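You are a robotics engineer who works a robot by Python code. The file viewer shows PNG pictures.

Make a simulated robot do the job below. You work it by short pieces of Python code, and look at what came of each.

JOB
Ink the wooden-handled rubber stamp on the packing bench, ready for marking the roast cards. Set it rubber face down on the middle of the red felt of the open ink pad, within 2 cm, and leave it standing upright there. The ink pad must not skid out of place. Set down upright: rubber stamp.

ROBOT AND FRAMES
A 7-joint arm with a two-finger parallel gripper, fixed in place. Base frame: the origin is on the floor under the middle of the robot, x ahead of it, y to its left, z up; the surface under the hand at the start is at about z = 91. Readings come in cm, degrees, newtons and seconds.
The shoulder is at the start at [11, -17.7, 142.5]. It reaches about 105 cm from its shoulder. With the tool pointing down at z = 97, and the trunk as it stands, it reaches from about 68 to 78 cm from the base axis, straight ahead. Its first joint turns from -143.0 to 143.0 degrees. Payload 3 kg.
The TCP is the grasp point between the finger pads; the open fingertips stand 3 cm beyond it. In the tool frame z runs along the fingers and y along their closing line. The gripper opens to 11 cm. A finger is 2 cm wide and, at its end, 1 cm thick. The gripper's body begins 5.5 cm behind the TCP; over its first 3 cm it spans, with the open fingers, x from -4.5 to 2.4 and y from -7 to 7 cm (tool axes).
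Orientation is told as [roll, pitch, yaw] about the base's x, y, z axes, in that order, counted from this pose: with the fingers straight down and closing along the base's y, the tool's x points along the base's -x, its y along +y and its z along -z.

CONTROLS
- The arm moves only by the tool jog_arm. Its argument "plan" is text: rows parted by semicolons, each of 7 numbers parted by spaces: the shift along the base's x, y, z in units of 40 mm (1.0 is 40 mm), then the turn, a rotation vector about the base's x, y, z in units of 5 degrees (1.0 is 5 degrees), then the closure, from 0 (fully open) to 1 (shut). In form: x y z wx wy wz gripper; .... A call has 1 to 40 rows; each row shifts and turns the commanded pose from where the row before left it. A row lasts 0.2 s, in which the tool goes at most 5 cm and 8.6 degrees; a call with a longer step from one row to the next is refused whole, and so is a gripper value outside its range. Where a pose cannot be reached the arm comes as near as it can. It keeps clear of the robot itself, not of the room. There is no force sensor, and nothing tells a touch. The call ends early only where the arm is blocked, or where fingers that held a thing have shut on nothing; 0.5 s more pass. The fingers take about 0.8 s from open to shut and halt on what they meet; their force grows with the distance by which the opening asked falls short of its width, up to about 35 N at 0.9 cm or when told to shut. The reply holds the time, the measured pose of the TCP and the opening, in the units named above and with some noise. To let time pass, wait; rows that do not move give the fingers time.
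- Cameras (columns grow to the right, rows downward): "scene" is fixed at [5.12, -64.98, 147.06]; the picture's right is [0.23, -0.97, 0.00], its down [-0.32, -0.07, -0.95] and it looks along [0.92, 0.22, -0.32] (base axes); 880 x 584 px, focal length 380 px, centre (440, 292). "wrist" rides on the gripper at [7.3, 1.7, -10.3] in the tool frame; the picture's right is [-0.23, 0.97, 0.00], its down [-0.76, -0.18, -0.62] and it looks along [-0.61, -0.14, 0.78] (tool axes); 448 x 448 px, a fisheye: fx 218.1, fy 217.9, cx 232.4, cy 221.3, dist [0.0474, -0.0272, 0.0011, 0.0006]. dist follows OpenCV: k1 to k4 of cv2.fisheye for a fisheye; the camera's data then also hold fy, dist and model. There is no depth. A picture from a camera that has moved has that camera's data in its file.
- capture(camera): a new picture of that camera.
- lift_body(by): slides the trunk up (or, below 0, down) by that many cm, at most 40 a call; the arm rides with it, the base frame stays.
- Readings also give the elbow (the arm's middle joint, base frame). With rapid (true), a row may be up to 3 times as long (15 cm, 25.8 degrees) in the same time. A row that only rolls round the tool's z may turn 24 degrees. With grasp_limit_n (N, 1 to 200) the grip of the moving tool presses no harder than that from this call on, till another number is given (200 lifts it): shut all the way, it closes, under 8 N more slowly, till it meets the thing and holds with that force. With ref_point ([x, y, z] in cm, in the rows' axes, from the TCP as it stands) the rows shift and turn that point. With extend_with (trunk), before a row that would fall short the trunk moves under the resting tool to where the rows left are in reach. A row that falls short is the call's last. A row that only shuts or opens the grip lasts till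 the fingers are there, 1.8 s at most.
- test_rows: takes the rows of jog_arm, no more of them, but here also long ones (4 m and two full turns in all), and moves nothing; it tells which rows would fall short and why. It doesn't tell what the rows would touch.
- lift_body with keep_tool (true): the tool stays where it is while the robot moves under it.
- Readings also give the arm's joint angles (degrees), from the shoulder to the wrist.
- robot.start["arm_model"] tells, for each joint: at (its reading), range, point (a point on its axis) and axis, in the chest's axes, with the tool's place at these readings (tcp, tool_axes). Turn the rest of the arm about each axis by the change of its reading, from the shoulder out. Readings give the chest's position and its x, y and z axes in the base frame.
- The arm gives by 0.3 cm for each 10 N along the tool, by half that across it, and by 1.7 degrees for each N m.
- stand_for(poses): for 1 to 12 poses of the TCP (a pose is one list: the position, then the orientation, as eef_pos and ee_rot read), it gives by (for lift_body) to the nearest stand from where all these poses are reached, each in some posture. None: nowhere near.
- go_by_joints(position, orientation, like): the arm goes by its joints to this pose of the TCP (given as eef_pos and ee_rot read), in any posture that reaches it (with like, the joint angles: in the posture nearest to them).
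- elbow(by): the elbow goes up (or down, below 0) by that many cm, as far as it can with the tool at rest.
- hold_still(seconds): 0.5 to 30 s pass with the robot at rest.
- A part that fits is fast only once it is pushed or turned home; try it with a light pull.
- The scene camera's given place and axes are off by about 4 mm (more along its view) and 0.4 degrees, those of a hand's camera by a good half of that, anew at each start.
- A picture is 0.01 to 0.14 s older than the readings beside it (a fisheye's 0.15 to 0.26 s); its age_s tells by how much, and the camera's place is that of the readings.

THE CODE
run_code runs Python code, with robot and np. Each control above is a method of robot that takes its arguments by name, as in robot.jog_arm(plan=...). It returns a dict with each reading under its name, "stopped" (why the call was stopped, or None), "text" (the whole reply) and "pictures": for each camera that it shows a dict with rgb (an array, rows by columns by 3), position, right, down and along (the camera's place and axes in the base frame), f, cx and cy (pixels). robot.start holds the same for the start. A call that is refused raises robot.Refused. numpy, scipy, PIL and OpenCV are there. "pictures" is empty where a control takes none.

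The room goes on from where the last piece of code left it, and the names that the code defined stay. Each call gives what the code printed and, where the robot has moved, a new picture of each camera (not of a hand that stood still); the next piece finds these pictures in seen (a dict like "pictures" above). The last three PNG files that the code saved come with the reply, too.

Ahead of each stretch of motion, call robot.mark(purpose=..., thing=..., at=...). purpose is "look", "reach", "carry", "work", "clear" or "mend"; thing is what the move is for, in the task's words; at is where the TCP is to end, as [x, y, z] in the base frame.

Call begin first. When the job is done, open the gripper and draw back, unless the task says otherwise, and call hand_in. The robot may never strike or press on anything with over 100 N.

Request:
begin()

```text
The code runs in /workdir/runs/start0.
t: 0.0
eef_pos: [73.83, -19.08, 120.03]
ee_rot: [0.1, 0.1, -0.1]
finger_gap: 11.05
joint angles: [42.5, 37.2, -25.7, 4.0, 19.1, -39.5, 16.3]
elbow: [52.86, -24.91, 140.36]
trunk travel left (down, up): [-73.2, 15.8]
chest position: [0.22, -0.2, 134.01]
chest axes: [[1.0, 0.0, -0.0023], [0.0, 1.0, 0.0018], [0.0023, -0.0018, 1.0]]
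at 0 s; pictures: scene, wrist
```

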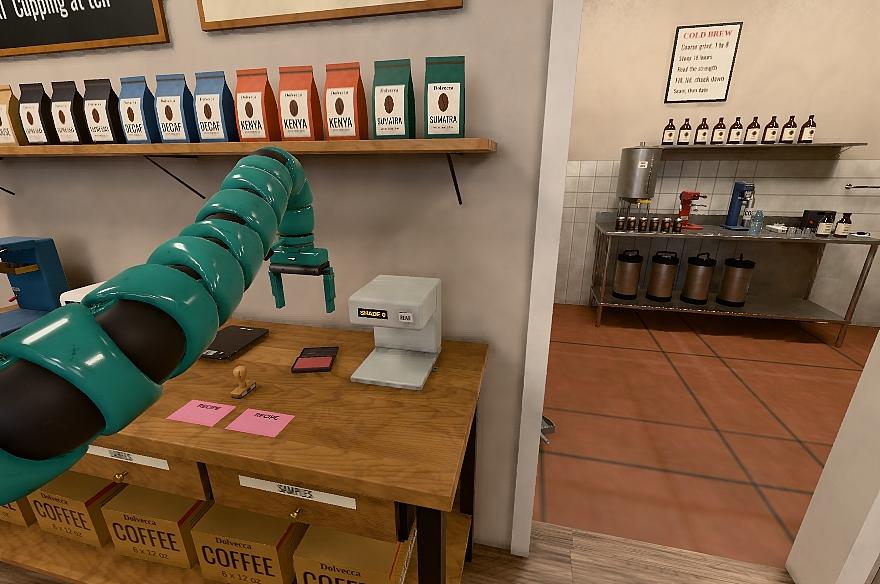

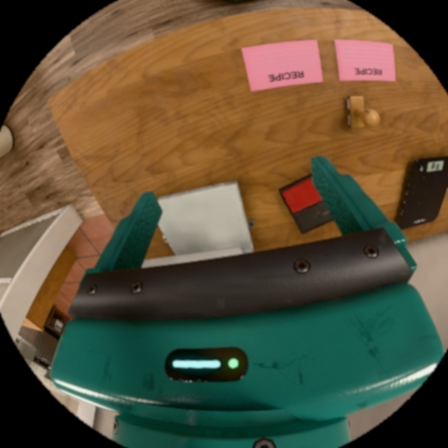

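```python
from PIL import Image
import cv2
s=robot.start
print({k:v for k,v in s.items() if k!='pictures'})
for n,p in s['pictures'].items():
    print(n,{k:v for k,v in p.items() if k!='rgb'})
def crop(p,box,sc,name):
    im=Image.fromarray(p['rgb']).crop(box); im=im.resize((im.width*sc,im.height*sc),Image.BICUBIC); im.save(name)
S0=s['pictures']['scene'];W0=s['pictures']['wrist']
crop(S0,(210,335,360,415),8,'a.png')
crop(W0,(265,75,405,245),6,'b.png')
```

```text
{'stopped': None, 'text': 't: 0.0\neef_pos: [73.83, -19.08, 120.03]\nee_rot: [0.1, 0.1, -0.1]\nfinger_gap: 11.05\njoint angles: [42.5, 37.2, -25.7, 4.0, 19.1, -39.5, 16.3]\nelbow: [52.86, -24.91, 140.36]\ntrunk travel left (down, up): [-73.2, 15.8]\nchest position: [0.22, -0.2, 134.01]\nchest axes: [[1.0, 0.0, -0.0023], [0.0, 1.0, 0.0018], [0.0023, -0.0018, 1.0]]', 't': 0.0, 'eef_pos': [73.83, -19.08, 120.03], 'ee_rot': [0.1, 0.1, -0.1], 'finger_gap': 11.05, 'joint angles': [42.5, 37.2, -25.7, 4.0, 19.1, -39.5, 16.3], 'elbow': [52.86, -24.91, 140.36], 'trunk travel left (down, up)': [-73.2, 15.8], 'chest position': [0.22, -0.2, 134.01], 'chest axes': [[1.0, 0.0, -0.0023], [0.0, 1.0, 0.0018], [0.0023, -0.0018, 1.0]], 'arm_model': {'at': [42.46, 37.23, -25.71, 3.99, 19.15, -39.49, 16.3], 'range': [[-141.0, 141.0], [-24.0, 37.0], [-36.0, 36.0], [-17.0, 37.0], [-164.0, 164.0], [-39.0, 39.0], [-172.0, 172.0]], 'point': [[10.68, -17.47, 8.57], [18.25, -24.39, -6.84], [28.64, -30.07, -2.22], [52.56, -24.59, 6.3], [58.05, -22.97, 9.42], [73.16, -18.57, 6.0], [73.18, -18.58, 0.0]], 'axis': [[0.0023, -0.0018, -1.0], [-2.0252, -2.2133, -0.0007], [0.5498, -0.5025, -1.8561], [0.4564, -3.7996, 1.1638], [0.8423, 0.2478, 0.4787], [0.8417, -2.8795, 0.0096], [0.0034, -0.0023, -1.0]], 'slides': [False, False, False, False, False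, False, False], 'tcp': [73.23, -18.61, -13.5], 'tool_axes': [[-1.0, 0.0001, -0.0034], [0.0001, 1.0, -0.0023], [0.0034, -0.0023, -1.0]]}}
scene {'position': array([  5.12, -64.98, 147.06]), 'right': array([ 0.2274, -0.9738,  0.    ]), 'down': array([-0.3153, -0.0736, -0.9461]), 'along': array([ 0.9214,  0.2151, -0.3238]), 'f': 379.7, 'cx': 440.0, 'cy': 292.0, 'age_s': 0.127}
wrist {'position': array([ 66.45, -17.28, 130.47]), 'right': array([ 2.266e-01,  9.740e-01, -7.000e-04]), 'down': array([ 0.7628, -0.177 ,  0.6219]), 'along': array([ 0.6056, -0.1415, -0.7831]), 'f': 218.1, 'cx': 232.4, 'cy': 221.3, 'fy': 217.9, 'dist': array([ 0.0474, -0.0272,  0.0011,  0.0006]), 'model': 'fisheye', 'age_s': 0.224}
at 0 s; pictures: a.png, b.png
```

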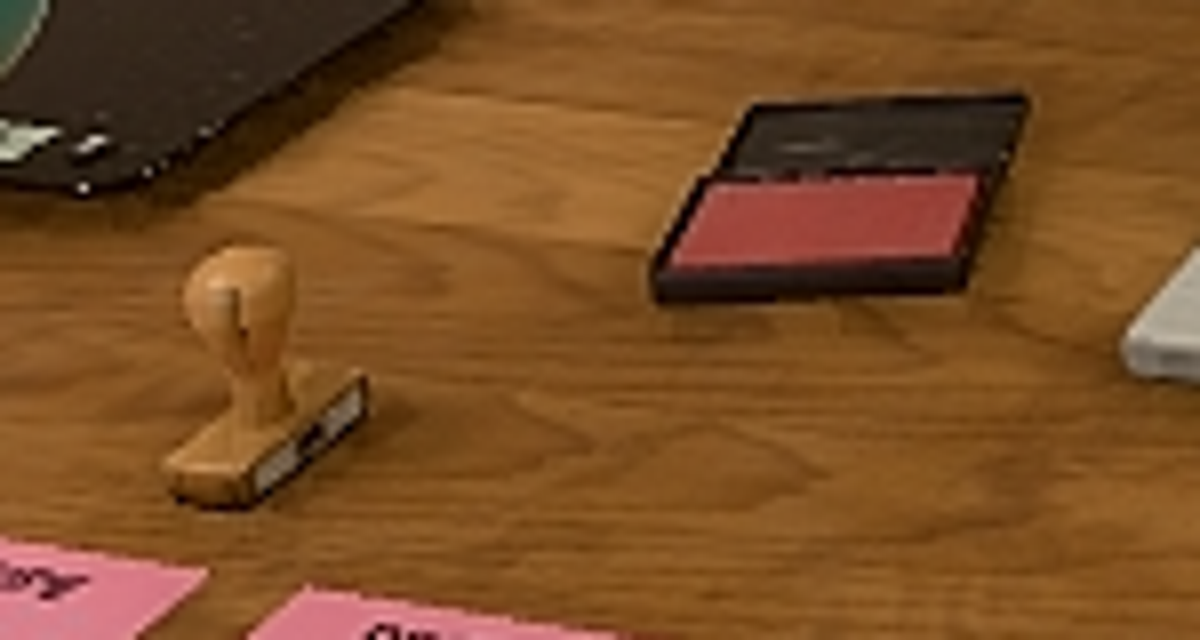

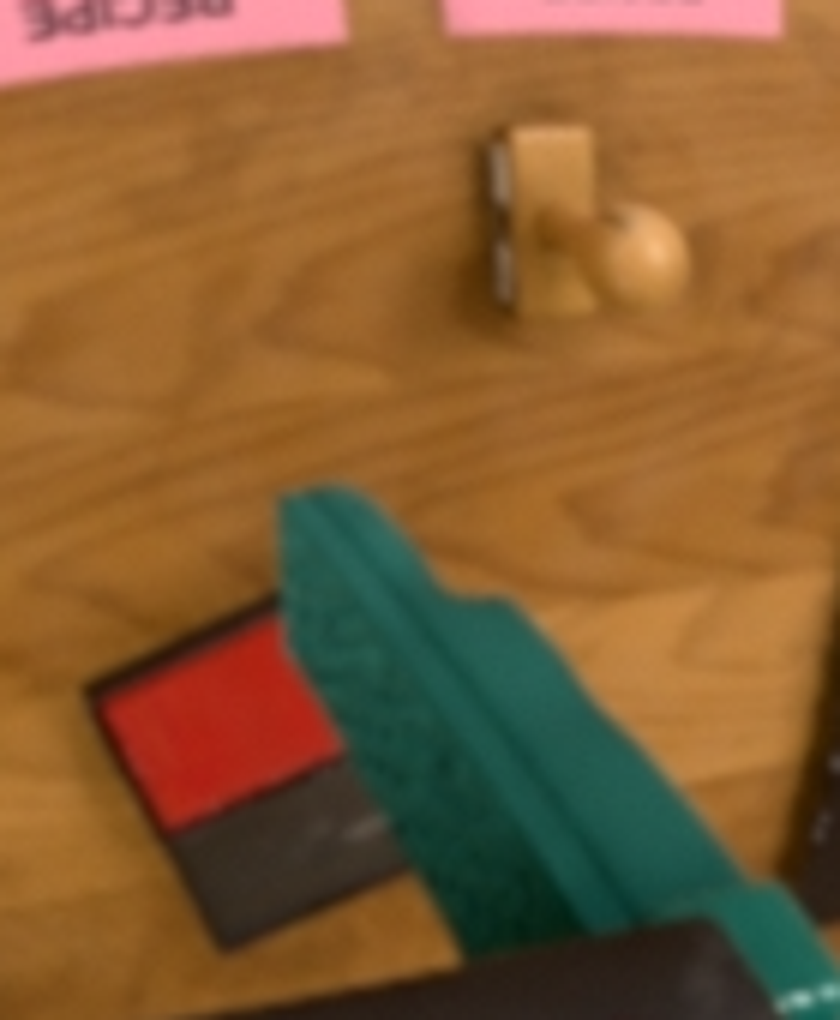

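```python
def ray(p,u,v):
    if p.get('model')=='fisheye':
        x=(u-p['cx'])/p['f'];y=(v-p['cy'])/p['fy'];td=np.hypot(x,y);t=td;k=p['dist']
        for i in range(30):
            t=td/(1+k[0]*t**2+k[1]*t**4+k[2]*t**6+k[3]*t**8)
        d=np.array([np.sin(t)*x/td,np.sin(t)*y/td,np.cos(t)])
    else:
        d=np.array([(u-p['cx'])/p['f'],(v-p['cy'])/p['f'],1]);d/=np.linalg.norm(d)
    return np.array(p['position']), d[0]*np.array(p['right'])+d[1]*np.array(p['down'])+d[2]*np.array(p['along'])
def proj(p,X):
    d=np.array(X)-p['position'];x,y,z=d@p['right'],d@p['down'],d@p['along']
    if p.get('model')=='fisheye':
        r=np.hypot(x,y);t=np.arctan2(r,z);k=p['dist'];td=t*(1+k[0]*t**2+k[1]*t**4+k[2]*t**6+k[3]*t**8)
        return np.array([p['cx']+p['f']*td*x/r,p['cy']+p['fy']*td*y/r]).T
    return np.array([p['cx']+p['f']*x/z,p['cy']+p['f']*y/z]).T
def onz(p,u,v,z):
    o,d=ray(p,u,v);return o+d*(z-o[2])/d[2]
def tri(*obs):
    A=np.zeros((3,3));b=np.zeros(3);rs=[]
    for p,u,v in obs:
        o,d=ray(p,u,v);d=d/np.linalg.norm(d);M=np.eye(3)-np.outer(d,d);A+=M;b+=M@o;rs.append((M,o))
    X=np.linalg.solve(A,b);return X.round(2),[round(np.linalg.norm(M@(X-o)),2) for M,o in rs]
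a=lambda x,y:(S0,210+x/8,335+y/8)
b=lambda x,y:(W0,265+x/6,75+y/6)
print('knob',tri(a(240,294),b(637,256)))
print('block near right',tri(a(247,474),b(512,128)))
print('block near left',tri(a(164,464),b(591,128)))
print('block far right',tri(a(362,370),b(521,317)))
print('felt near right',tri(a(951,255),b(100,707)))
print('felt far right',tri(a(980,174),b(171,833)))
print('lid far right',tri(a(1030,95),b(226,952)))
for z in (92,92.5,93):
  c=[onz(*a(*q),z) for q in [(951,255),(980,174),(710,184),(667,269)]]
  print(np.round(c,2),np.mean(c,0))
print('cards',tri((S0,294.5,415.5),(W0,250.5,91)),tri((S0,274.5,437.5),(W0,241.5,47.5)),tri(a(209,571),b(448,37)),tri(a(306,588),b(347,42)))
```

```text
knob (array([76.38,  4.26, 96.43]), [np.float64(0.16), np.float64(0.16)])
block near right (array([73.32,  2.47, 92.02]), [np.float64(0.24), np.float64(0.24)])
block near left (array([73.4 ,  5.48, 91.87]), [np.float64(0.14), np.float64(0.14)])
block far right (array([79.36,  2.78, 92.  ]), [np.float64(0.05), np.float64(0.05)])
felt near right (array([ 91.18, -12.42,  91.76]), [np.float64(0.15), np.float64(0.15)])
felt far right (array([ 97.5 , -10.18,  91.41]), [np.float64(0.19), np.float64(0.19)])
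lid far right (array([105.15,  -8.07,  90.59]), [np.float64(0.04), np.float64(0.04)])
[[ 90.64 -12.59  92.  ]
 [ 96.28 -10.7   92.  ]
 [ 93.31  -1.31  92.  ]
 [ 87.48  -3.33  92.  ]] [91.9269112  -6.98608724 92.        ]
[[ 89.86 -13.07  92.5 ]
 [ 95.46 -11.19  92.5 ]
 [ 92.5   -1.89  92.5 ]
 [ 86.73  -3.89  92.5 ]] [91.13861741 -7.51273011 92.5       ]
[[ 89.08 -13.55  93.  ]
 [ 94.63 -11.69  93.  ]
 [ 91.7   -2.47  93.  ]
 [ 85.99  -4.45  93.  ]] [90.35032363 -8.03937298 93.        ]
cards (array([ 70.15, -14.96,  90.99]), [np.float64(0.11), np.float64(0.11)]) (array([ 62.48, -14.92,  90.91]), [np.float64(0.05), np.float64(0.05)]) (array([70.46,  1.43, 90.59]), [np.float64(0.01), np.float64(0.01)]) (array([70.44, -1.94, 90.54]), [np.float64(0.05), np.float64(0.05)])
at 0 s; pictures: none, as the robot has not moved
```

```python
for y0,y1 in [(0,-74),(37,-37),(74,0),(92,18)]:
    P=[[76.4,4.2,108,0,0,y0],[76.4,4.2,96.4,0,0,y0],[92.3,-6.7,104,0,0,y1],[92.3,-6.7,97.3,0,0,y1],[92.3,-6.7,110,0,0,y1]]
    print(y0,y1,robot.stand_for(poses=P))
print('machine base',onz(S0,351,381,90.7),onz(S0,421,391,90.7),onz(S0,441,354,90.7))
print('machine top',tri((S0,349,297),(W0,243,249)))
crop(S0,(330,260,460,400),6,'a.png')
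crop(W0,(120,150,350,290),4,'b.png')
```

```text
0 -74 {'stopped': None, 'text': 'by: None', 'by': None, 'pictures': {}}
37 -37 {'stopped': None, 'text': 'by: None', 'by': None, 'pictures': {}}
74 0 {'stopped': None, 'text': 'by: None', 'by': None, 'pictures': {}}
92 18 {'stopped': None, 'text': 'by: None', 'by': None, 'pictures': {}}
machine base [ 87.16525837 -20.96085184  90.7       ] [ 86.90306092 -40.81112096  90.7       ] [107.69928748 -41.35152043  90.7       ]
machine top (array([ 85.77, -21.41, 113.86]), [np.float64(2.09), np.float64(2.09)])
at 0 s; pictures: scene, wrist, a.png, b.png
```

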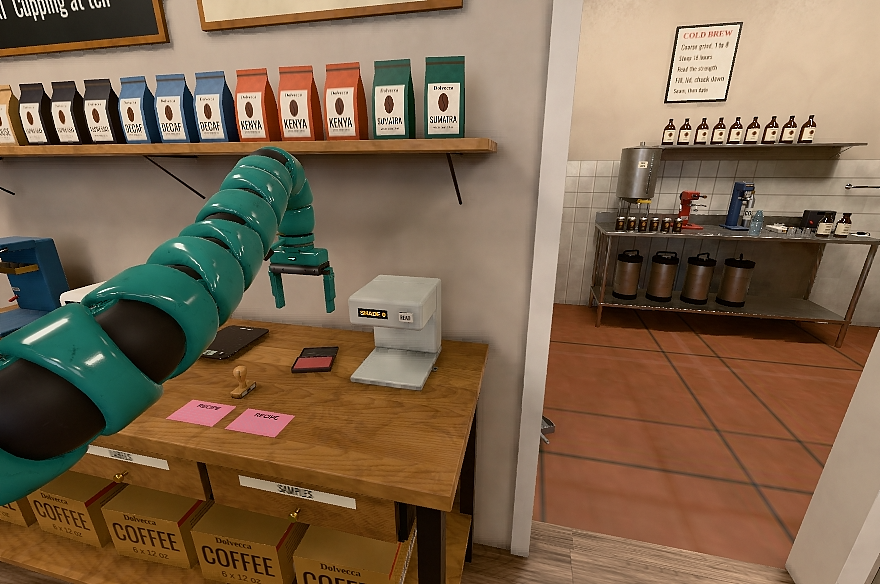

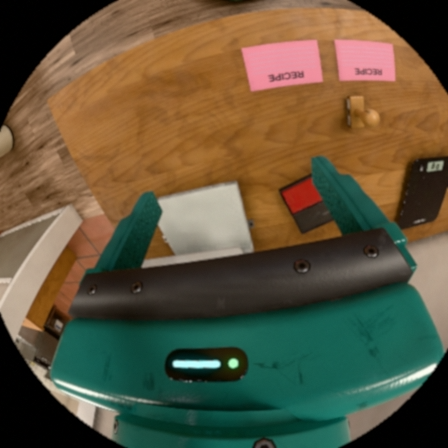

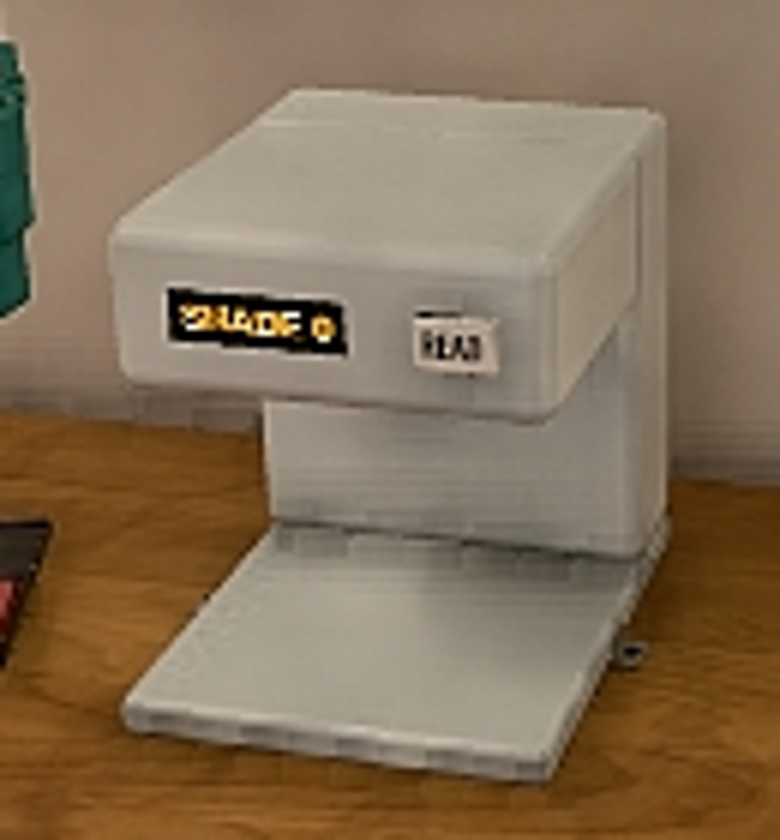

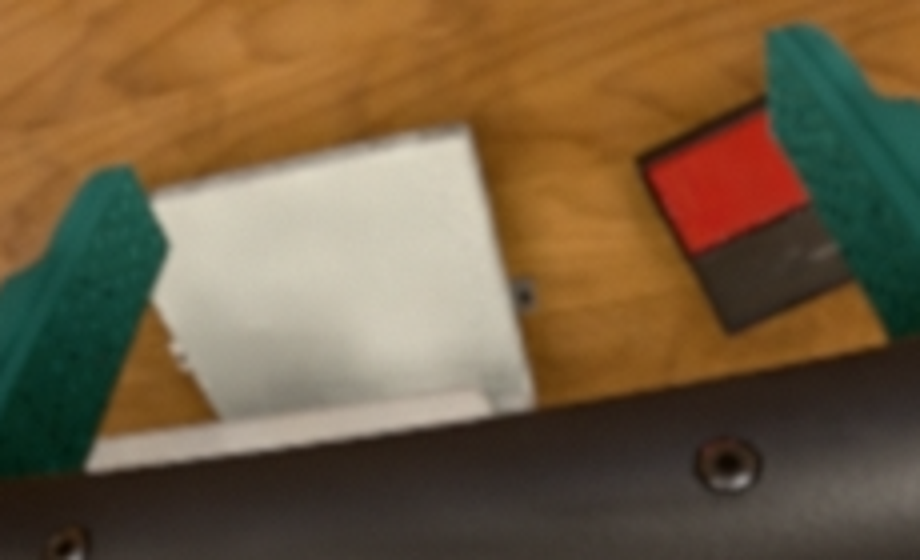

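```python
import time
t=time.time()
for pit in (0,-15,-25,-35,-45):
    r=[]
    for yaw in (-50,-35,-20,0,20):
        r.append(robot.stand_for(poses=[[92.5,-6.7,97.3,0,pit,yaw],[92.5,-6.7,102,0,pit,yaw]])['by'])
    r2=[]
    for yaw in (0,20,40,55,75,95):
        r2.append(robot.stand_for(poses=[[76.4,4.2,96.3,0,pit,yaw],[76.4,4.2,102,0,pit,yaw]])['by'])
    print(pit,r,r2,time.time()-t)
```

```text
0 [None, None, None, None, None] [-10.0, -10.0, -10.0, -10.0, -10.0, -10.0] 1.0562169551849365
-15 [None, None, None, None, None] [-10.0, 0.0, -10.0, -10.0, -10.0, -20.0] 2.2011945247650146
-25 [None, None, None, None, None] [0.0, 0.0, 0.0, 0.0, -10.0, -20.0] 3.6107177734375
-35 [None, None, None, -20.0, -10.0] [0.0, 0.0, 0.0, 0.0, -10.0, -20.0] 4.822902202606201
-45 [None, None, -20.0, -30.0, -30.0] [0.0, 0.0, 0.0, 0.0, -10.0, -20.0] 6.0531840324401855
at 0 s; pictures: scene, wrist
```

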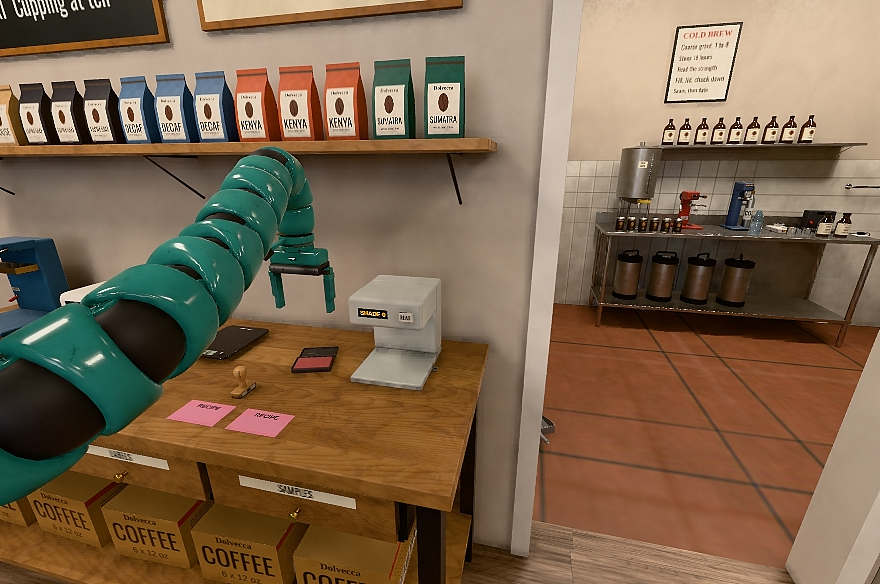

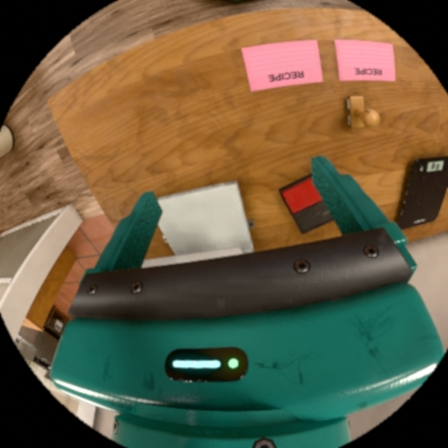

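```python
from scipy.spatial.transform import Rotation as Rot, Slerp
from scipy.optimize import least_squares
M=s['arm_model'];q0=np.array(M['at']);lo,hi=np.array(M['range']).T
CH=np.array(s['chest position']);CA=np.array(s['chest axes']).T
R0=np.diag([-1.,1,-1])
def Rof(rpy): return Rot.from_euler('xyz',rpy,degrees=True).as_matrix()@R0
def fk(q,dz=0,pts=False):
    R=np.eye(3);t=np.zeros(3);P=[]
    for i in range(7):
        p=np.array(M['point'][i]);P.append(CH+[0,0,dz]+CA@(R@p+t))
        Ri=Rot.from_rotvec(np.array(M['axis'][i])*np.radians(q[i]-q0[i])).as_matrix()
        t=t+R@(p-Ri@p);R=R@Ri
    X=CH+[0,0,dz]+CA@(R@np.array(M['tcp'])+t);RR=CA@R@np.array(M['tool_axes']).T
    return (X,RR,np.array(P)) if pts else (X,RR)
def ik(X,R,dz,qi):
    def f(q):
        x,r=fk(q,dz);return np.r_[x-X,30*Rot.from_matrix(r@R.T).as_rotvec(),0.02*(q-qi)/(hi-lo)*2,0.05*((2*q-lo-hi)/(hi-lo))**5]
    r=least_squares(f,np.clip(qi,lo+.1,hi-.1),bounds=(lo,hi),max_nfev=80);return r.x,np.linalg.norm(r.fun[:6])
for dz in (-15,-20,-25):
  for pit in (-35,-40,-45):
    for X,yaw in (([76.4,4.2,96.3],80),([76.4,4.2,96.3],92),([92.5,-6.7,97.3],6),([92.5,-6.7,97.3],18),([92.5,-6.7,103],18)):
        q,e=ik(np.array(X),Rof([0,pit,yaw]),dz,q0)
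        print(dz,pit,X,yaw,q.round(0),round(e,2),fk(q,dz,True)[2][3].round(0))
```

```text
-15 -35 [76.4, 4.2, 96.3] 80 [ 29.  30. -24.   4.  31. -30. -57.] 0.0 [ 57. -18. 115.]
-15 -35 [76.4, 4.2, 96.3] 92 [ 20.  31. -16.   3.  36. -32. -73.] 0.0 [ 58. -17. 116.]
-15 -35 [92.5, -6.7, 97.3] 6 [ -1.  29.  -4.   8.  -2. -28.   2.] 0.86 [ 59. -11. 113.]
-15 -35 [92.5, -6.7, 97.3] 18 [  1.  29.  -3.   8.   7. -28. -12.] 1.05 [ 59. -13. 113.]
-15 -35 [92.5, -6.7, 103] 18 [  1.  31.  -3.   8.   8. -30. -11.] 1.37 [ 59. -13. 116.]
-15 -40 [76.4, 4.2, 96.3] 80 [ 32.  30. -24.   4.  34. -29. -59.] 0.0 [ 56. -20. 114.]
-15 -40 [76.4, 4.2, 96.3] 92 [ 21.  30. -16.   3.  40. -31. -75.] 0.0 [ 58. -19. 115.]
-15 -40 [92.5, -6.7, 97.3] 6 [  8.  29. -11.   8.  -6. -27.   6.] 0.0 [ 59. -12. 112.]
-15 -40 [92.5, -6.7, 97.3] 18 [  6.  29.  -7.   8.   6. -27. -10.] 0.0 [ 59. -14. 112.]
-15 -40 [92.5, -6.7, 103] 18 [  2.  30.  -3.   8.   9. -29. -12.] 0.15 [ 59. -14. 116.]
-15 -45 [76.4, 4.2, 96.3] 80 [ 34.  29. -25.   4.  38. -28. -62.] 0.0 [ 56. -21. 113.]
-15 -45 [76.4, 4.2, 96.3] 92 [ 23.  29. -16.   3.  44. -31. -78.] 0.0 [ 58. -20. 114.]
-15 -45 [92.5, -6.7, 97.3] 6 [ 17.  28. -18.   9. -13. -25.   9.] 0.0 [ 58. -13. 111.]
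-15 -45 [92.5, -6.7, 97.3] 18 [ 18.  28. -16.   9.   1. -25.  -6.] 0.0 [ 59. -16. 111.]
-15 -45 [92.5, -6.7, 103] 18 [ 16.  29. -14.  10.   4. -28.  -5.] 0.0 [ 59. -16. 114.]
-20 -35 [76.4, 4.2, 96.3] 80 [ 29.  32. -23.   6.  34. -32. -53.] 0.0 [ 56. -19. 112.]
-20 -35 [76.4, 4.2, 96.3] 92 [ 19.  32. -15.   4.  39. -34. -70.] 0.0 [ 58. -17. 114.]
-20 -35 [92.5, -6.7, 97.3] 6 [ -1.  31.  -4.   8.  -1. -30.   2.] 1.11 [ 59. -11. 111.]
-20 -35 [92.5, -6.7, 97.3] 18 [  1.  31.  -3.   8.   8. -30. -11.] 1.31 [ 59. -13. 111.]
-20 -35 [92.5, -6.7, 103] 18 [  1.  32.  -3.   8.   8. -31. -10.] 2.01 [ 59. -13. 114.]
-20 -40 [76.4, 4.2, 96.3] 80 [ 32.  31. -24.   6.  37. -31. -54.] 0.0 [ 56. -20. 111.]
-20 -40 [76.4, 4.2, 96.3] 92 [ 21.  32. -16.   4.  43. -33. -71.] 0.0 [ 58. -19. 113.]
-20 -40 [92.5, -6.7, 97.3] 6 [  5.  30.  -8.   9.  -3. -28.   4.] 0.0 [ 59. -12. 110.]
-20 -40 [92.5, -6.7, 97.3] 18 [  2.  30.  -3.   8.   9. -28. -12.] 0.09 [ 59. -14. 110.]
-20 -40 [92.5, -6.7, 103] 18 [  1.  32.  -3.   8.  10. -30. -11.] 0.75 [ 59. -14. 114.]
-20 -45 [76.4, 4.2, 96.3] 80 [ 34.  30. -25.   6.  40. -30. -56.] 0.0 [ 56. -21. 110.]
-20 -45 [76.4, 4.2, 96.3] 92 [ 23.  31. -16.   4.  47. -33. -73.] 0.0 [ 58. -20. 112.]
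-20 -45 [92.5, -6.7, 97.3] 6 [ 16.  29. -17.  10. -10. -27.   9.] 0.0 [ 58. -13. 108.]
-20 -45 [92.5, -6.7, 97.3] 18 [ 17.  29. -15.  10.   3. -27.  -5.] 0.0 [ 59. -16. 108.]
-20 -45 [92.5, -6.7, 103] 18 [ 11.  31. -10.  10.   8. -29.  -6.] 0.0 [ 59. -15. 112.]
-25 -35 [76.4, 4.2, 96.3] 80 [ 27.  33. -21.   6.  38. -34. -49.] 0.0 [ 57. -18. 110.]
-25 -35 [76.4, 4.2, 96.3] 92 [ 16.  34. -13.   4.  41. -35. -68.] 0.0 [ 58. -17. 112.]
-25 -35 [92.5, -6.7, 97.3] 6 [ -1.  32.  -4.   8.  -0. -31.   2.] 1.71 [ 59. -11. 109.]
-25 -35 [92.5, -6.7, 97.3] 18 [  1.  32.  -3.   8.   8. -31. -10.] 1.9 [ 59. -13. 109.]
-25 -35 [92.5, -6.7, 103] 18 [  1.  34.  -3.   8.   9. -32. -10.] 2.98 [ 58. -14. 112.]
-25 -40 [76.4, 4.2, 96.3] 80 [ 30.  32. -22.   7.  41. -33. -50.] 0.0 [ 57. -20. 108.]
-25 -40 [76.4, 4.2, 96.3] 92 [ 19.  33. -13.   4.  46. -35. -68.] 0.0 [ 58. -19. 110.]
-25 -40 [92.5, -6.7, 97.3] 6 [ -1.  32.  -4.   8.  -1. -30.   2.] 0.41 [ 59. -11. 109.]
-25 -40 [92.5, -6.7, 97.3] 18 [  1.  32.  -3.   8.   9. -30. -11.] 0.64 [ 59. -14. 108.]
-25 -40 [92.5, -6.7, 103] 18 [  1.  34.  -2.   8.  10. -31. -10.] 1.68 [ 58. -14. 112.]
-25 -45 [76.4, 4.2, 96.3] 80 [ 32.  31. -23.   7.  44. -32. -51.] 0.0 [ 56. -21. 107.]
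-25 -45 [76.4, 4.2, 96.3] 92 [ 21.  32. -14.   4.  50. -34. -69.] 0.0 [ 58. -20. 109.]
-25 -45 [92.5, -6.7, 97.3] 6 [ 12.  31. -14.  10.  -6. -29.   8.] 0.0 [ 58. -13. 106.]
-25 -45 [92.5, -6.7, 97.3] 18 [ 12.  31. -11.  10.   7. -29.  -6.] 0.0 [ 59. -16. 106.]
-25 -45 [92.5, -6.7, 103] 18 [  2.  33.  -2.   8.  11. -30. -10.] 0.43 [ 58. -14. 111.]
at 0 s; pictures: none, as the robot has not moved
```

```python
G=np.array([76.4,4.2,96.3]);PL=np.array([92.5,-6.7,97.3])
Rg=Rof([0,-45,80]);Rp=Rof([0,-45,6])
way=[(G-9*Rg[:,2],Rg),(G,Rg),(G+[0,0,6],Rg),((G+PL)/2+[0,0,6],Rof([0,-45,43])),(PL+[0,0,5],Rp),(PL,Rp),(PL+[1,0,0],Rp),(PL-10*Rp[:,2],Rp)]
for dz in (-10,-12,-15):
    q=q0.copy();print(dz)
    for X,R in way:
        q,e=ik(X,R,dz,q);print('  ',X.round(1),q.round(0),round(e,2))
print(robot.stand_for(poses=[list(X)+list(Rot.from_matrix(R@R0).as_euler('xyz',degrees=True)) for X,R in way])['by'])
```

```text
-10
   [ 75.3  -2.1 102.7] [ 44.  30. -27.   3.  42. -28. -66.] 0.0
   [76.4  4.2 96.3] [ 31.  28. -23.   3.  36. -26. -69.] 0.0
   [ 76.4   4.2 102.3] [ 34.  29. -25.   4.  39. -28. -61.] 0.0
   [ 84.4  -1.2 102.8] [ 36.  29. -27.   6.  17. -23. -24.] 0.0
   [ 92.5  -6.7 102.3] [ 17.  28. -18.   9. -12. -25.   9.] 0.0
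   [92.5 -6.7 97.3] [ 15.  26. -17.   9. -14. -24.   8.] 0.0
   [93.5 -6.7 97.3] [  7.  26. -10.   9.  -8. -24.   5.] 0.0
   [ 85.5  -7.4 104.4] [ 22.  21. -28.  20. -34. -34.  -7.] 0.0
-12
   [ 75.3  -2.1 102.7] [ 44.  30. -28.   4.  42. -29. -63.] 0.0
   [76.4  4.2 96.3] [ 33.  28. -24.   3.  37. -27. -66.] 0.0
   [ 76.4   4.2 102.3] [ 34.  30. -25.   5.  39. -29. -59.] 0.0
   [ 84.4  -1.2 102.8] [ 36.  29. -28.   7.  16. -25. -22.] 0.0
   [ 92.5  -6.7 102.3] [ 16.  28. -18.   9. -12. -26.   9.] 0.0
   [92.5 -6.7 97.3] [ 15.  26. -17.  10. -14. -25.   8.] 0.0
   [93.5 -6.7 97.3] [  9.  27. -11.   9.  -9. -24.   6.] 0.0
   [ 85.5  -7.4 104.4] [ 23.  22. -29.  20. -33. -35.  -5.] 0.0
-15
   [ 75.3  -2.1 102.7] [ 44.  31. -27.   6.  44. -31. -58.] 0.0
   [76.4  4.2 96.3] [ 34.  29. -25.   4.  38. -28. -62.] 0.0
   [ 76.4   4.2 102.3] [ 34.  30. -24.   6.  41. -30. -55.] 0.0
   [ 84.4  -1.2 102.8] [ 36.  29. -28.   9.  16. -28. -20.] 0.0
   [ 92.5  -6.7 102.3] [ 15.  29. -17.  10. -10. -28.   9.] 0.0
   [92.5 -6.7 97.3] [ 16.  27. -18.  10. -13. -26.   8.] 0.0
   [93.5 -6.7 97.3] [ 10.  28. -12.  10.  -9. -26.   6.] 0.0
   [ 85.5  -7.4 104.4] [ 25.  24. -30.  19. -31. -36.  -2.] 0.0
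-20.0
at 0 s; pictures: scene, wrist
```

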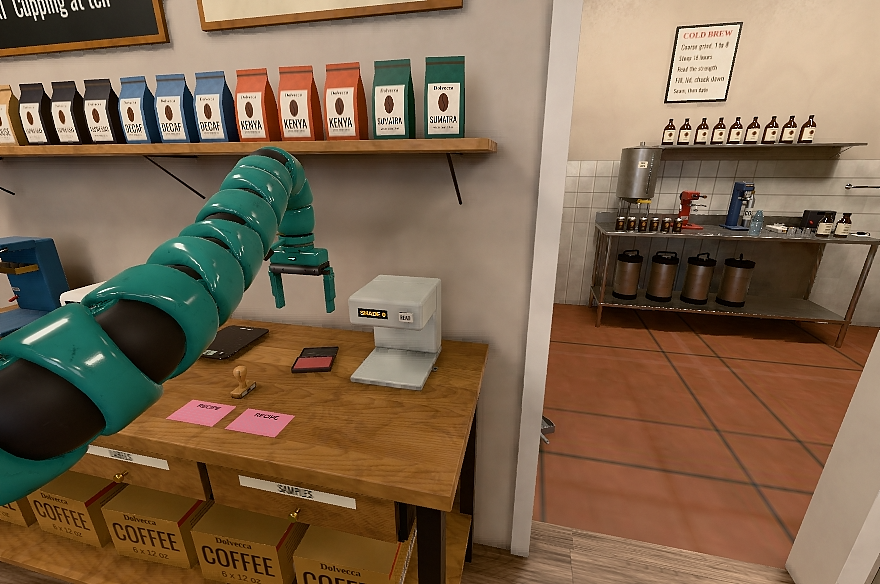

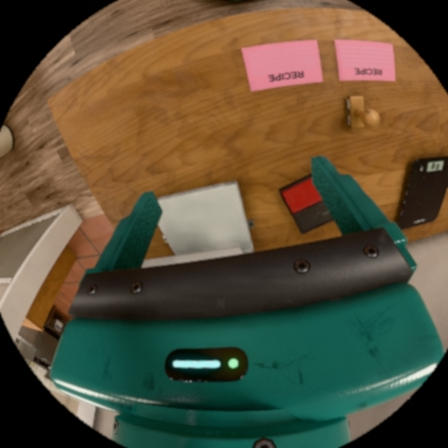

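```python
def rows(poses,g):
    out=[]
    for i,((x0,r0),(x1,r1)) in enumerate(zip(poses[:-1],poses[1:])):
        d=(x1-x0)/4;w=np.degrees(Rot.from_matrix(r1@r0.T).as_rotvec())/5
        gi=g[i] if hasattr(g,'__len__') else g
        out.append(' '.join(f'{v:.4f}' for v in [*d,*w,gi]))
    return '; '.join(out)
def seg(A,B,n,ease=True):
    sl=Slerp([0,1],Rot.from_matrix([A[1],B[1]]));ts=np.linspace(0,1,n+1)
    if ease: ts=0.3*ts+0.7*(1-np.cos(np.pi*ts))/2
    return [(A[0]+(B[0]-A[0])*t,sl(min(t,1)).as_matrix()) for t in ts]
cur=(np.array(s['eef_pos']),Rof(s['ee_rot']))
print(robot.test_rows(plan=rows([cur]+way,0))['text'])
for dz in (-12,-15):
  q=q0.copy()
  for X,R in seg((cur[0]+[0,0,dz],cur[1]),way[0],8,False):
    q,e=ik(X,R,dz,q);print('  ',X.round(1),q.round(0),round(e,2))
```

```text
would fall short: row 8 (row 8: joint 2, 3 at its end (1 is at the shoulder); short by 2.0 cm and 0.0 degrees; another posture of the arm reaches the last pose; with extend_with the robot looks for a place from which the rows are in reach)
   [ 73.8 -19.1 108. ] [ 41.  37. -24.   4.  18. -39.  15.] 0.33
   [ 74.  -17.  107.4] [ 46.  37. -28.   5.  22. -38.  10.] 0.0
   [ 74.2 -14.8 106.7] [ 49.  36. -31.   6.  24. -37.   4.] 0.0
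   [ 74.4 -12.7 106. ] [ 52.  35. -32.   7.  26. -35.  -4.] 0.0
   [ 74.6 -10.6 105.3] [ 52.  34. -33.   6.  28. -34. -13.] 0.0
   [ 74.7  -8.4 104.7] [ 52.  33. -33.   6.  32. -32. -25.] 0.0
   [ 74.9  -6.3 104. ] [ 51.  33. -32.   5.  35. -30. -37.] 0.0
   [ 75.1  -4.2 103.3] [ 48.  32. -30.   4.  39. -29. -50.] 0.0
   [ 75.3  -2.1 102.7] [ 44.  30. -27.   4.  43. -29. -63.] 0.0
   [ 73.8 -19.1 105. ] [ 41.  37. -24.   4.  18. -39.  15.] 0.33
   [ 74.  -17.  104.7] [ 46.  37. -28.   5.  22. -38.  10.] 0.0
   [ 74.2 -14.8 104.4] [ 49.  36. -30.   6.  25. -37.   4.] 0.0
   [ 74.4 -12.7 104.1] [ 51.  35. -32.   7.  27. -36.  -3.] 0.0
   [ 74.6 -10.6 103.8] [ 52.  34. -32.   7.  29. -35. -12.] 0.0
   [ 74.7  -8.4 103.6] [ 52.  34. -32.   7.  32. -33. -22.] 0.0
   [ 74.9  -6.3 103.3] [ 51.  33. -31.   7.  36. -32. -34.] 0.0
   [ 75.1  -4.2 103. ] [ 48.  32. -30.   6.  39. -31. -46.] 0.0
   [ 75.3  -2.1 102.7] [ 44.  31. -27.   6.  44. -31. -58.] 0.0
at 0 s; pictures: scene, wrist
```

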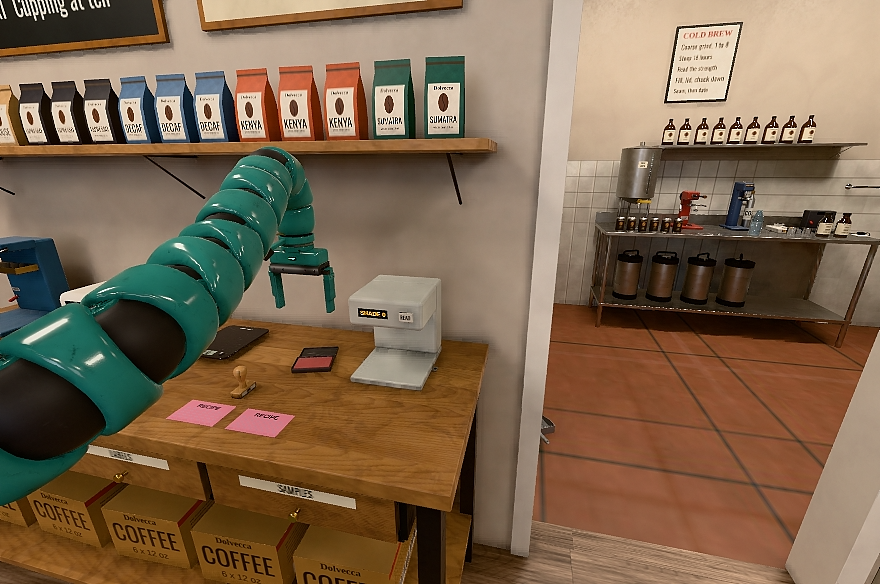

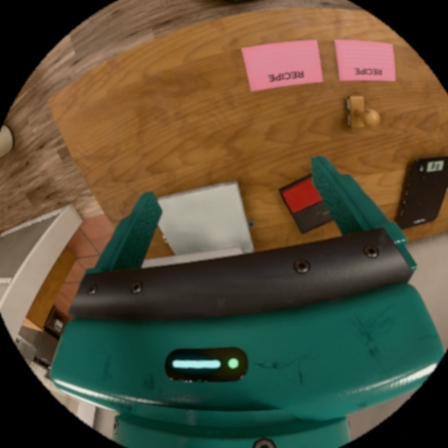

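```python
for ret in ([-4,-.4,9],[-3,0,10],[-5,0,10]):
    print(ret,robot.test_rows(plan=rows([cur]+way[:6]+[(PL+ret,Rp)],0))['text'])
for d in ([1.3,0,-.6],[-1.3,0,-.6],[0,1,-.6],[0,-1,-.6],[-2.5,0,0]):
    print(d,robot.test_rows(plan=rows([cur]+way[:5]+[(PL+d,Rp)],0))['text'])
q=q0.copy()
for X,R in way[:6]+[(PL+[-4,-.4,9],Rp)]:
    q,e=ik(X,R,0,q);print('  ',X.round(1),q.round(0),round(e,2))
# average scene pictures for less grain
def avg(cam,n=6):
    ps=[robot.capture(camera=cam)['pictures'][cam] for i in range(n)]
    p=dict(ps[0]);p['rgb']=np.mean([x['rgb'] for x in ps],0).round().astype(np.uint8)
    for k in ('position','right','down','along'): p[k]=np.mean([x[k] for x in ps],0)
    return p
S0=avg('scene');W0=avg('wrist')
crop(S0,(225,358,265,405),20,'a.png');crop(S0,(285,340,345,380),16,'b.png');crop(W0,(335,88,390,138),16,'c.png')
```

```text
[-4, -0.4, 9] every row is in reach
[-3, 0, 10] every row is in reach
[-5, 0, 10] would fall short: row 7 (row 7: joint 2, 3 at its end (1 is at the shoulder); short by 0.5 cm and 0.0 degrees; another posture of the arm reaches the last pose; with extend_with the robot looks for a place from which the rows are in reach)
[1.3, 0, -0.6] every row is in reach
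[-1.3, 0, -0.6] every row is in reach
[0, 1, -0.6] every row is in reach
[0, -1, -0.6] every row is in reach
[-2.5, 0, 0] every row is in reach
   [ 75.3  -2.1 102.7] [ 39.  27. -24.   1.  36. -25. -78.] 0.0
   [76.4  4.2 96.3] [ 24.  24. -17.   3.  34. -24. -79.] 0.0
   [ 76.4   4.2 102.3] [ 28.  27. -20.   2.  36. -25. -75.] 0.0
   [ 84.4  -1.2 102.8] [ 30.  27. -22.   2.  19. -18. -36.] 0.0
   [ 92.5  -6.7 102.3] [  9.  25. -12.   7. -12. -20.   7.] 0.0
   [92.5 -6.7 97.3] [ -1.  23.  -4.   8.  -4. -20.   2.] 0.5
   [ 88.5  -7.1 106.3] [ 19.  20. -23.  17. -26. -29.  -2.] 0.0
at 0 s; pictures: scene, wrist, a.png, b.png, c.png
```

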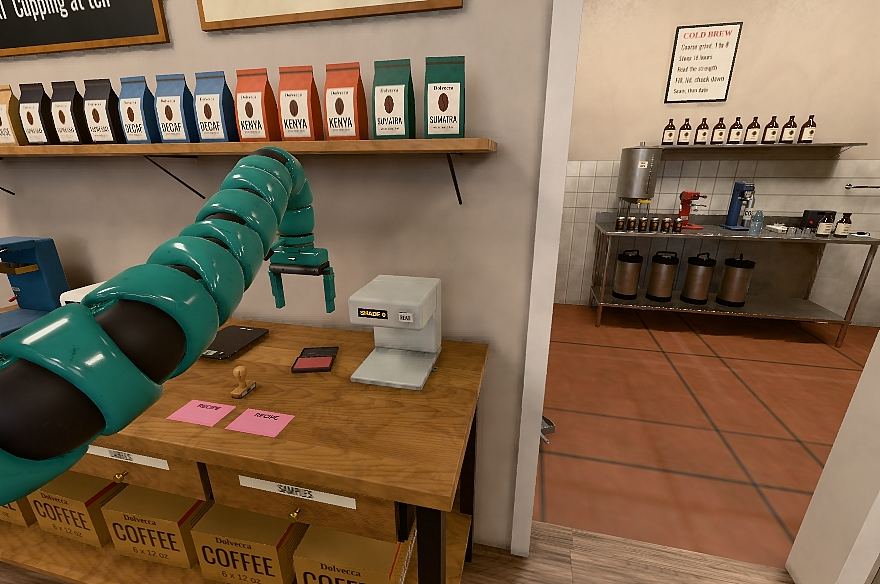

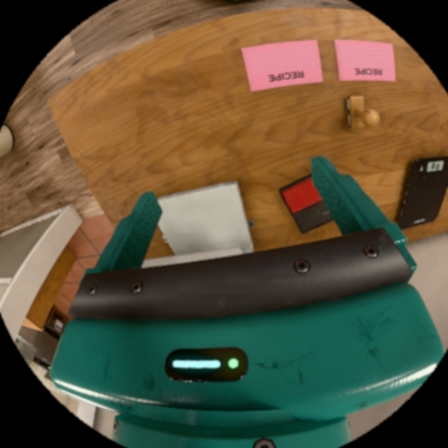

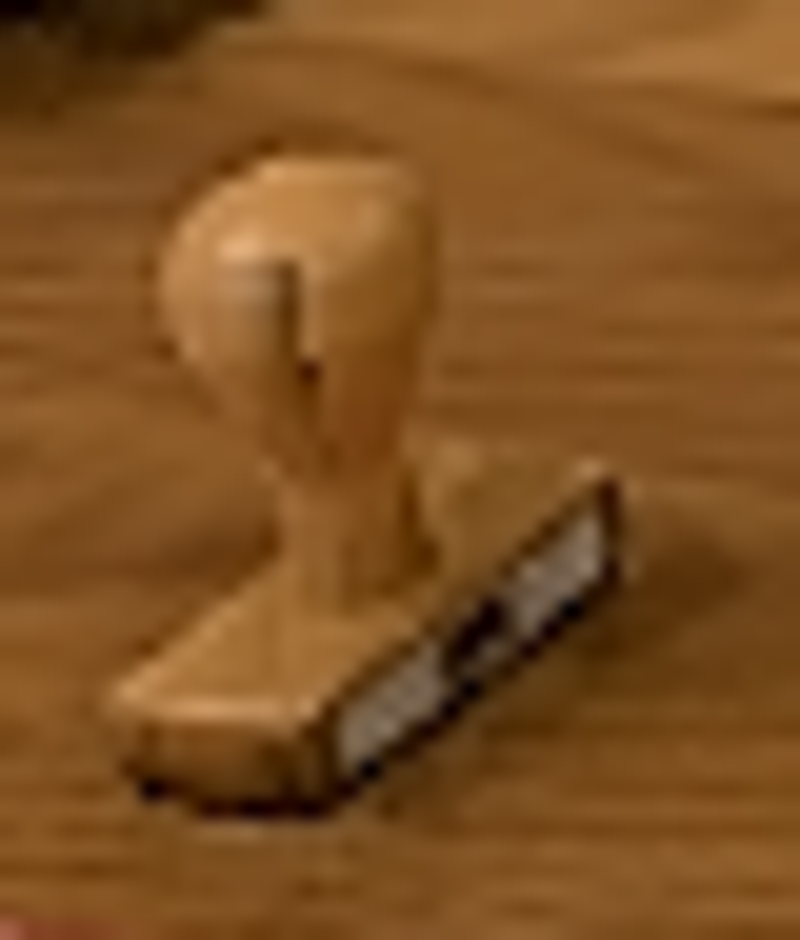

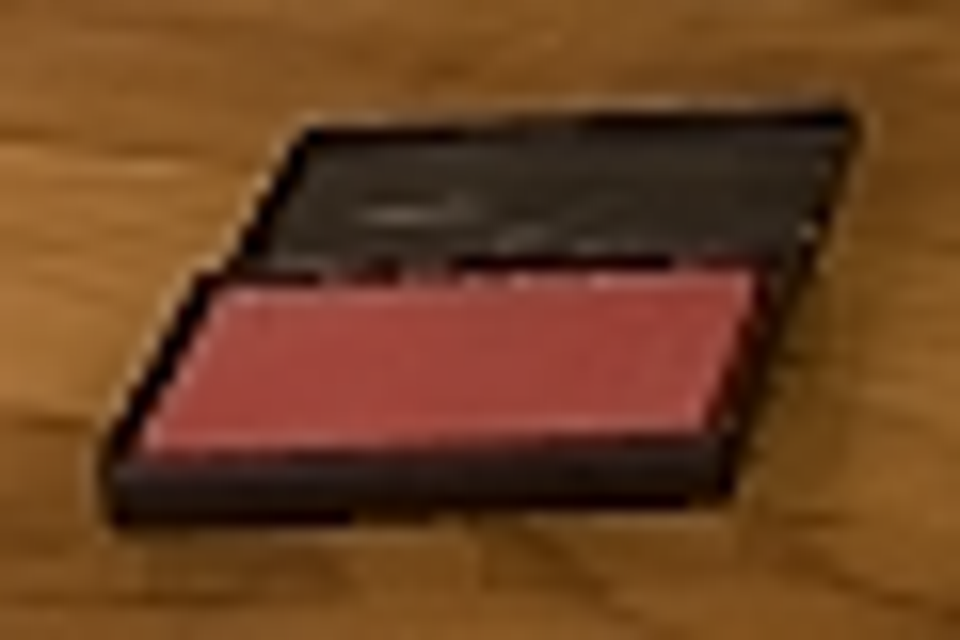

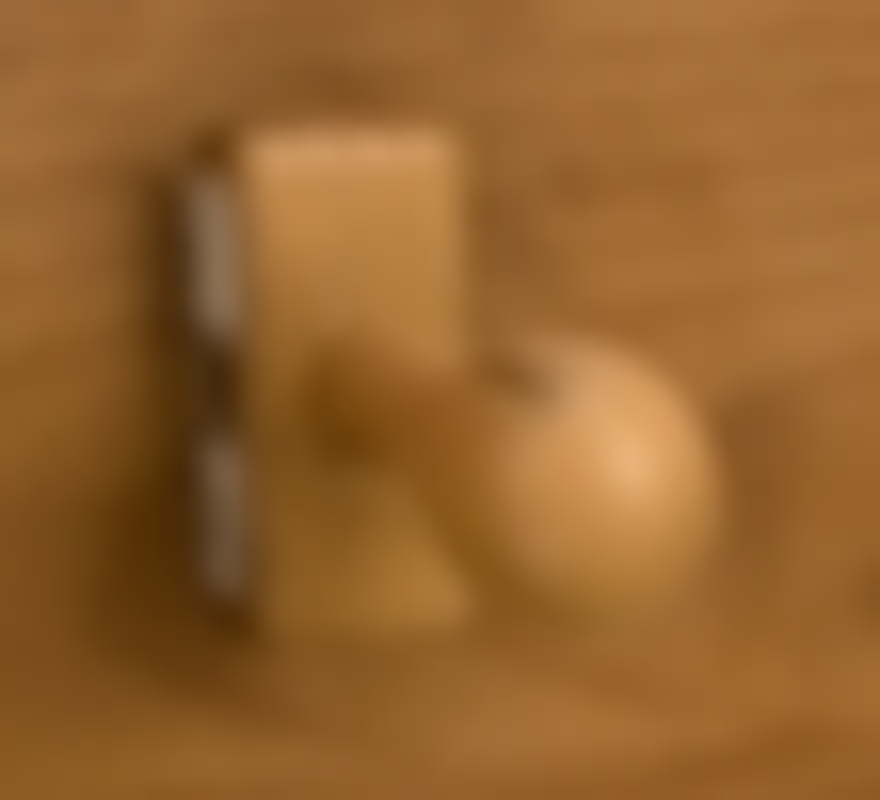

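```python
PRE=(G-8*Rg[:,2],Rg)
robot.mark(purpose='reach',thing='wooden-handled rubber stamp',at=[float(v) for v in G])
r=robot.lift_body(by=-10);print(r['text'])
W1=avg('wrist',4)
cur=(np.array(r['eef_pos']),Rof(r['ee_rot']))
plan=rows(seg(cur,PRE,16),list(np.linspace(0,0.3,16)))
t=robot.test_rows(plan=plan)['text'];print(t)
if t.startswith('every'):
    r=robot.jog_arm(plan=plan);print(r['text'],PRE[0])
    W2=avg('wrist',4);crop(W2,(0,0,448,448),2,'b.png')
crop(W1,(0,0,448,448),2,'a.png')
```

```text
t: 1.8
eef_pos: [73.82, -18.96, 110.22]
ee_rot: [0.1, 0.1, -0.1]
finger_gap: 11.05
joint angles: [42.4, 37.2, -25.7, 4.0, 19.1, -39.5, 16.3]
elbow: [52.89, -25.02, 130.24]
trunk travel left (down, up): [-63.2, 25.8]
chest position: [0.32, -0.15, 124.07]
chest axes: [[1.0, 0.0, -0.0022], [0.0, 1.0, 0.0017], [0.0022, -0.0017, 1.0]]
every row is in reach
t: 6.2
eef_pos: [75.08, -1.46, 101.95]
ee_rot: [0.1, -45.2, 79.8]
finger_gap: 7.7
joint angles: [45.5, 24.6, -30.0, 8.9, 27.7, -32.6, -59.9]
elbow: [52.03, -23.64, 112.94]
joints allow a turn about the tool's z of: [250.0, -110.0]
trunk travel left (down, up): [-63.2, 25.8]
chest position: [0.32, -0.13, 124.07]
chest axes: [[1.0, 0.0001, -0.0021], [-0.0001, 1.0, 0.0016], [0.0021, -0.0016, 1.0]] [ 75.41769757  -1.37091392 101.95685425]
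at 6 s; pictures: scene, wrist, b.png, a.png
```

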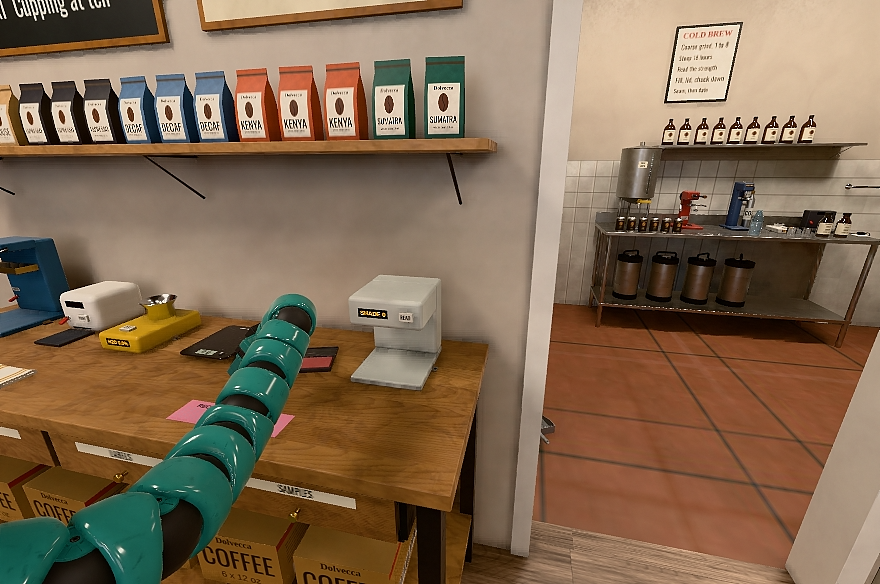

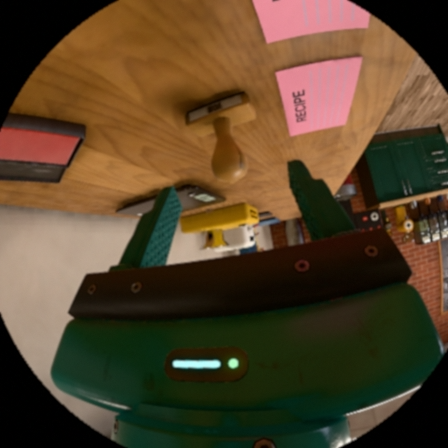

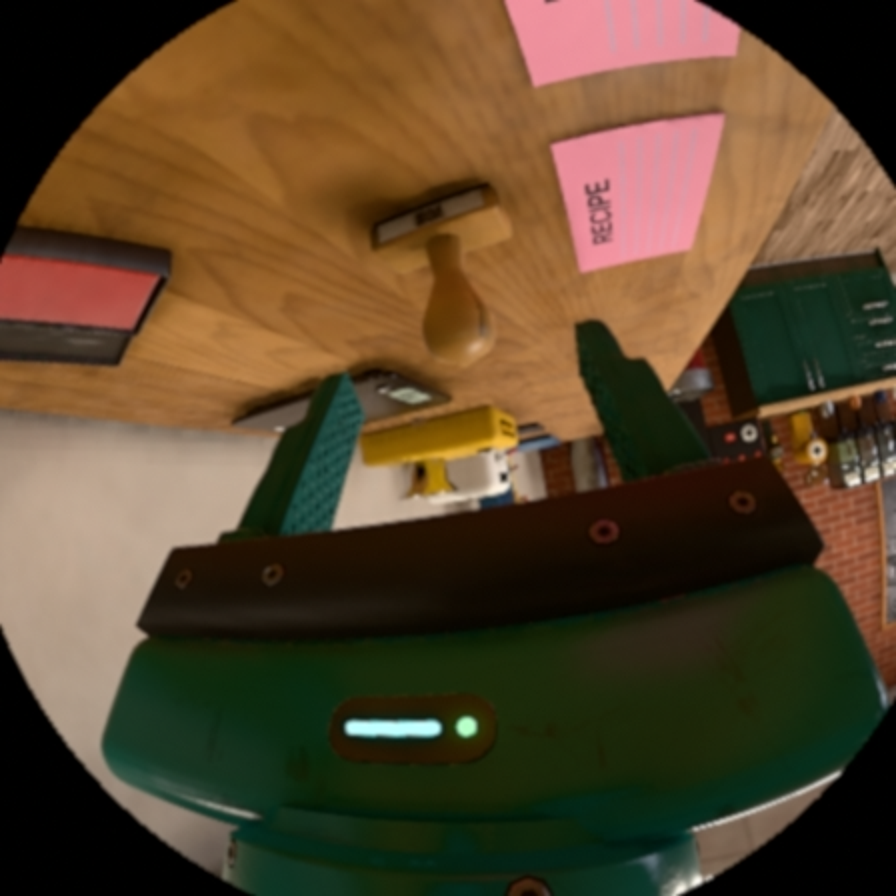

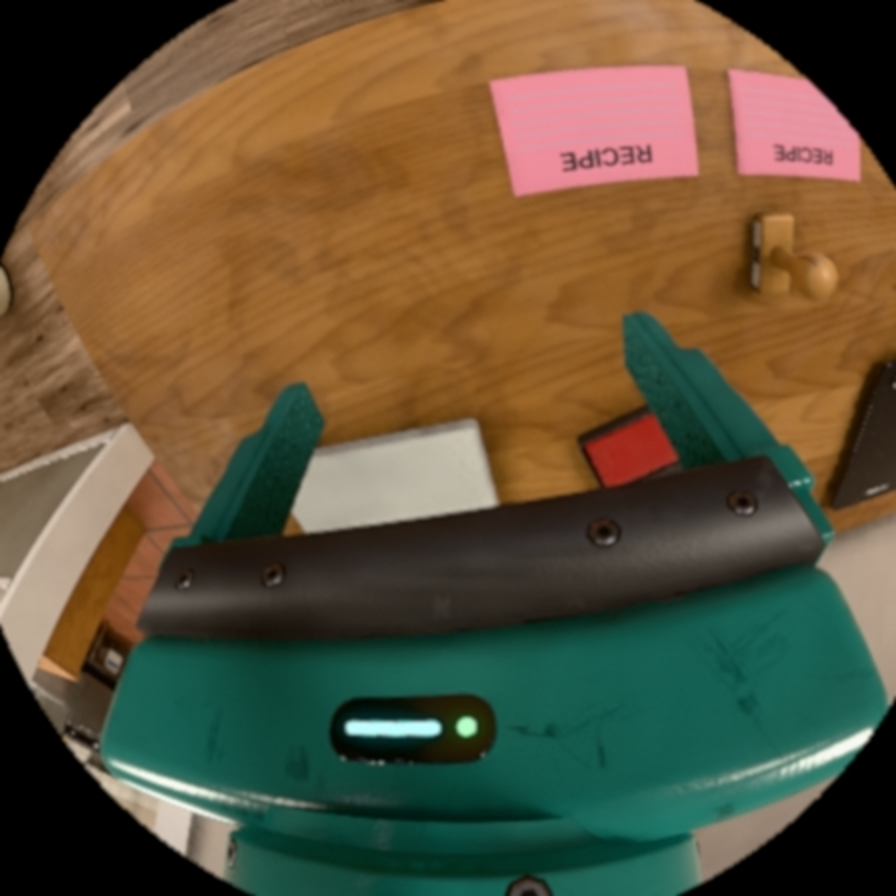

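```python
def cropg(p,box,sc,name,gam=0.7):
    q=dict(p);q['rgb']=(255*(p['rgb']/255.)**gam).astype(np.uint8);crop(q,box,sc,name)
cropg(W2,(175,85,275,195),9,'a.png');cropg(W2,(0,105,100,195),9,'b.png');cropg(W1,(365,95,430,160),14,'c.png')
print('knob',tri((W2,229.5,164.5),(W1,408.5,138),b(637,256)),tri((W2,229.5,164.5),(W1,408.5,138),b(637,256),a(240,294)))
print('card',tri((W2,275.5,72.5),(W1,370,87),b(448,37)),tri((W2,267,43.5),(W1,349.5,88),b(347,42)),tri((W2,290.5,136.5),(W1,430.5,90.5),b(783,37)))
```

```text
knob (array([76.33,  4.27, 96.89]), [np.float64(0.15), np.float64(0.19), np.float64(0.17)]) (array([76.37,  4.3 , 96.69]), [np.float64(0.17), np.float64(0.3), np.float64(0.13), np.float64(0.35)])
card (array([70.36,  1.43, 90.97]), [np.float64(0.11), np.float64(0.25), np.float64(0.17)]) (array([70.38, -1.92, 90.91]), [np.float64(0.12), np.float64(0.22), np.float64(0.11)]) (array([70.34, 14.33, 91.06]), [np.float64(0.09), np.float64(0.23), np.float64(0.15)])
at 6 s; pictures: a.png, b.png, c.png
```

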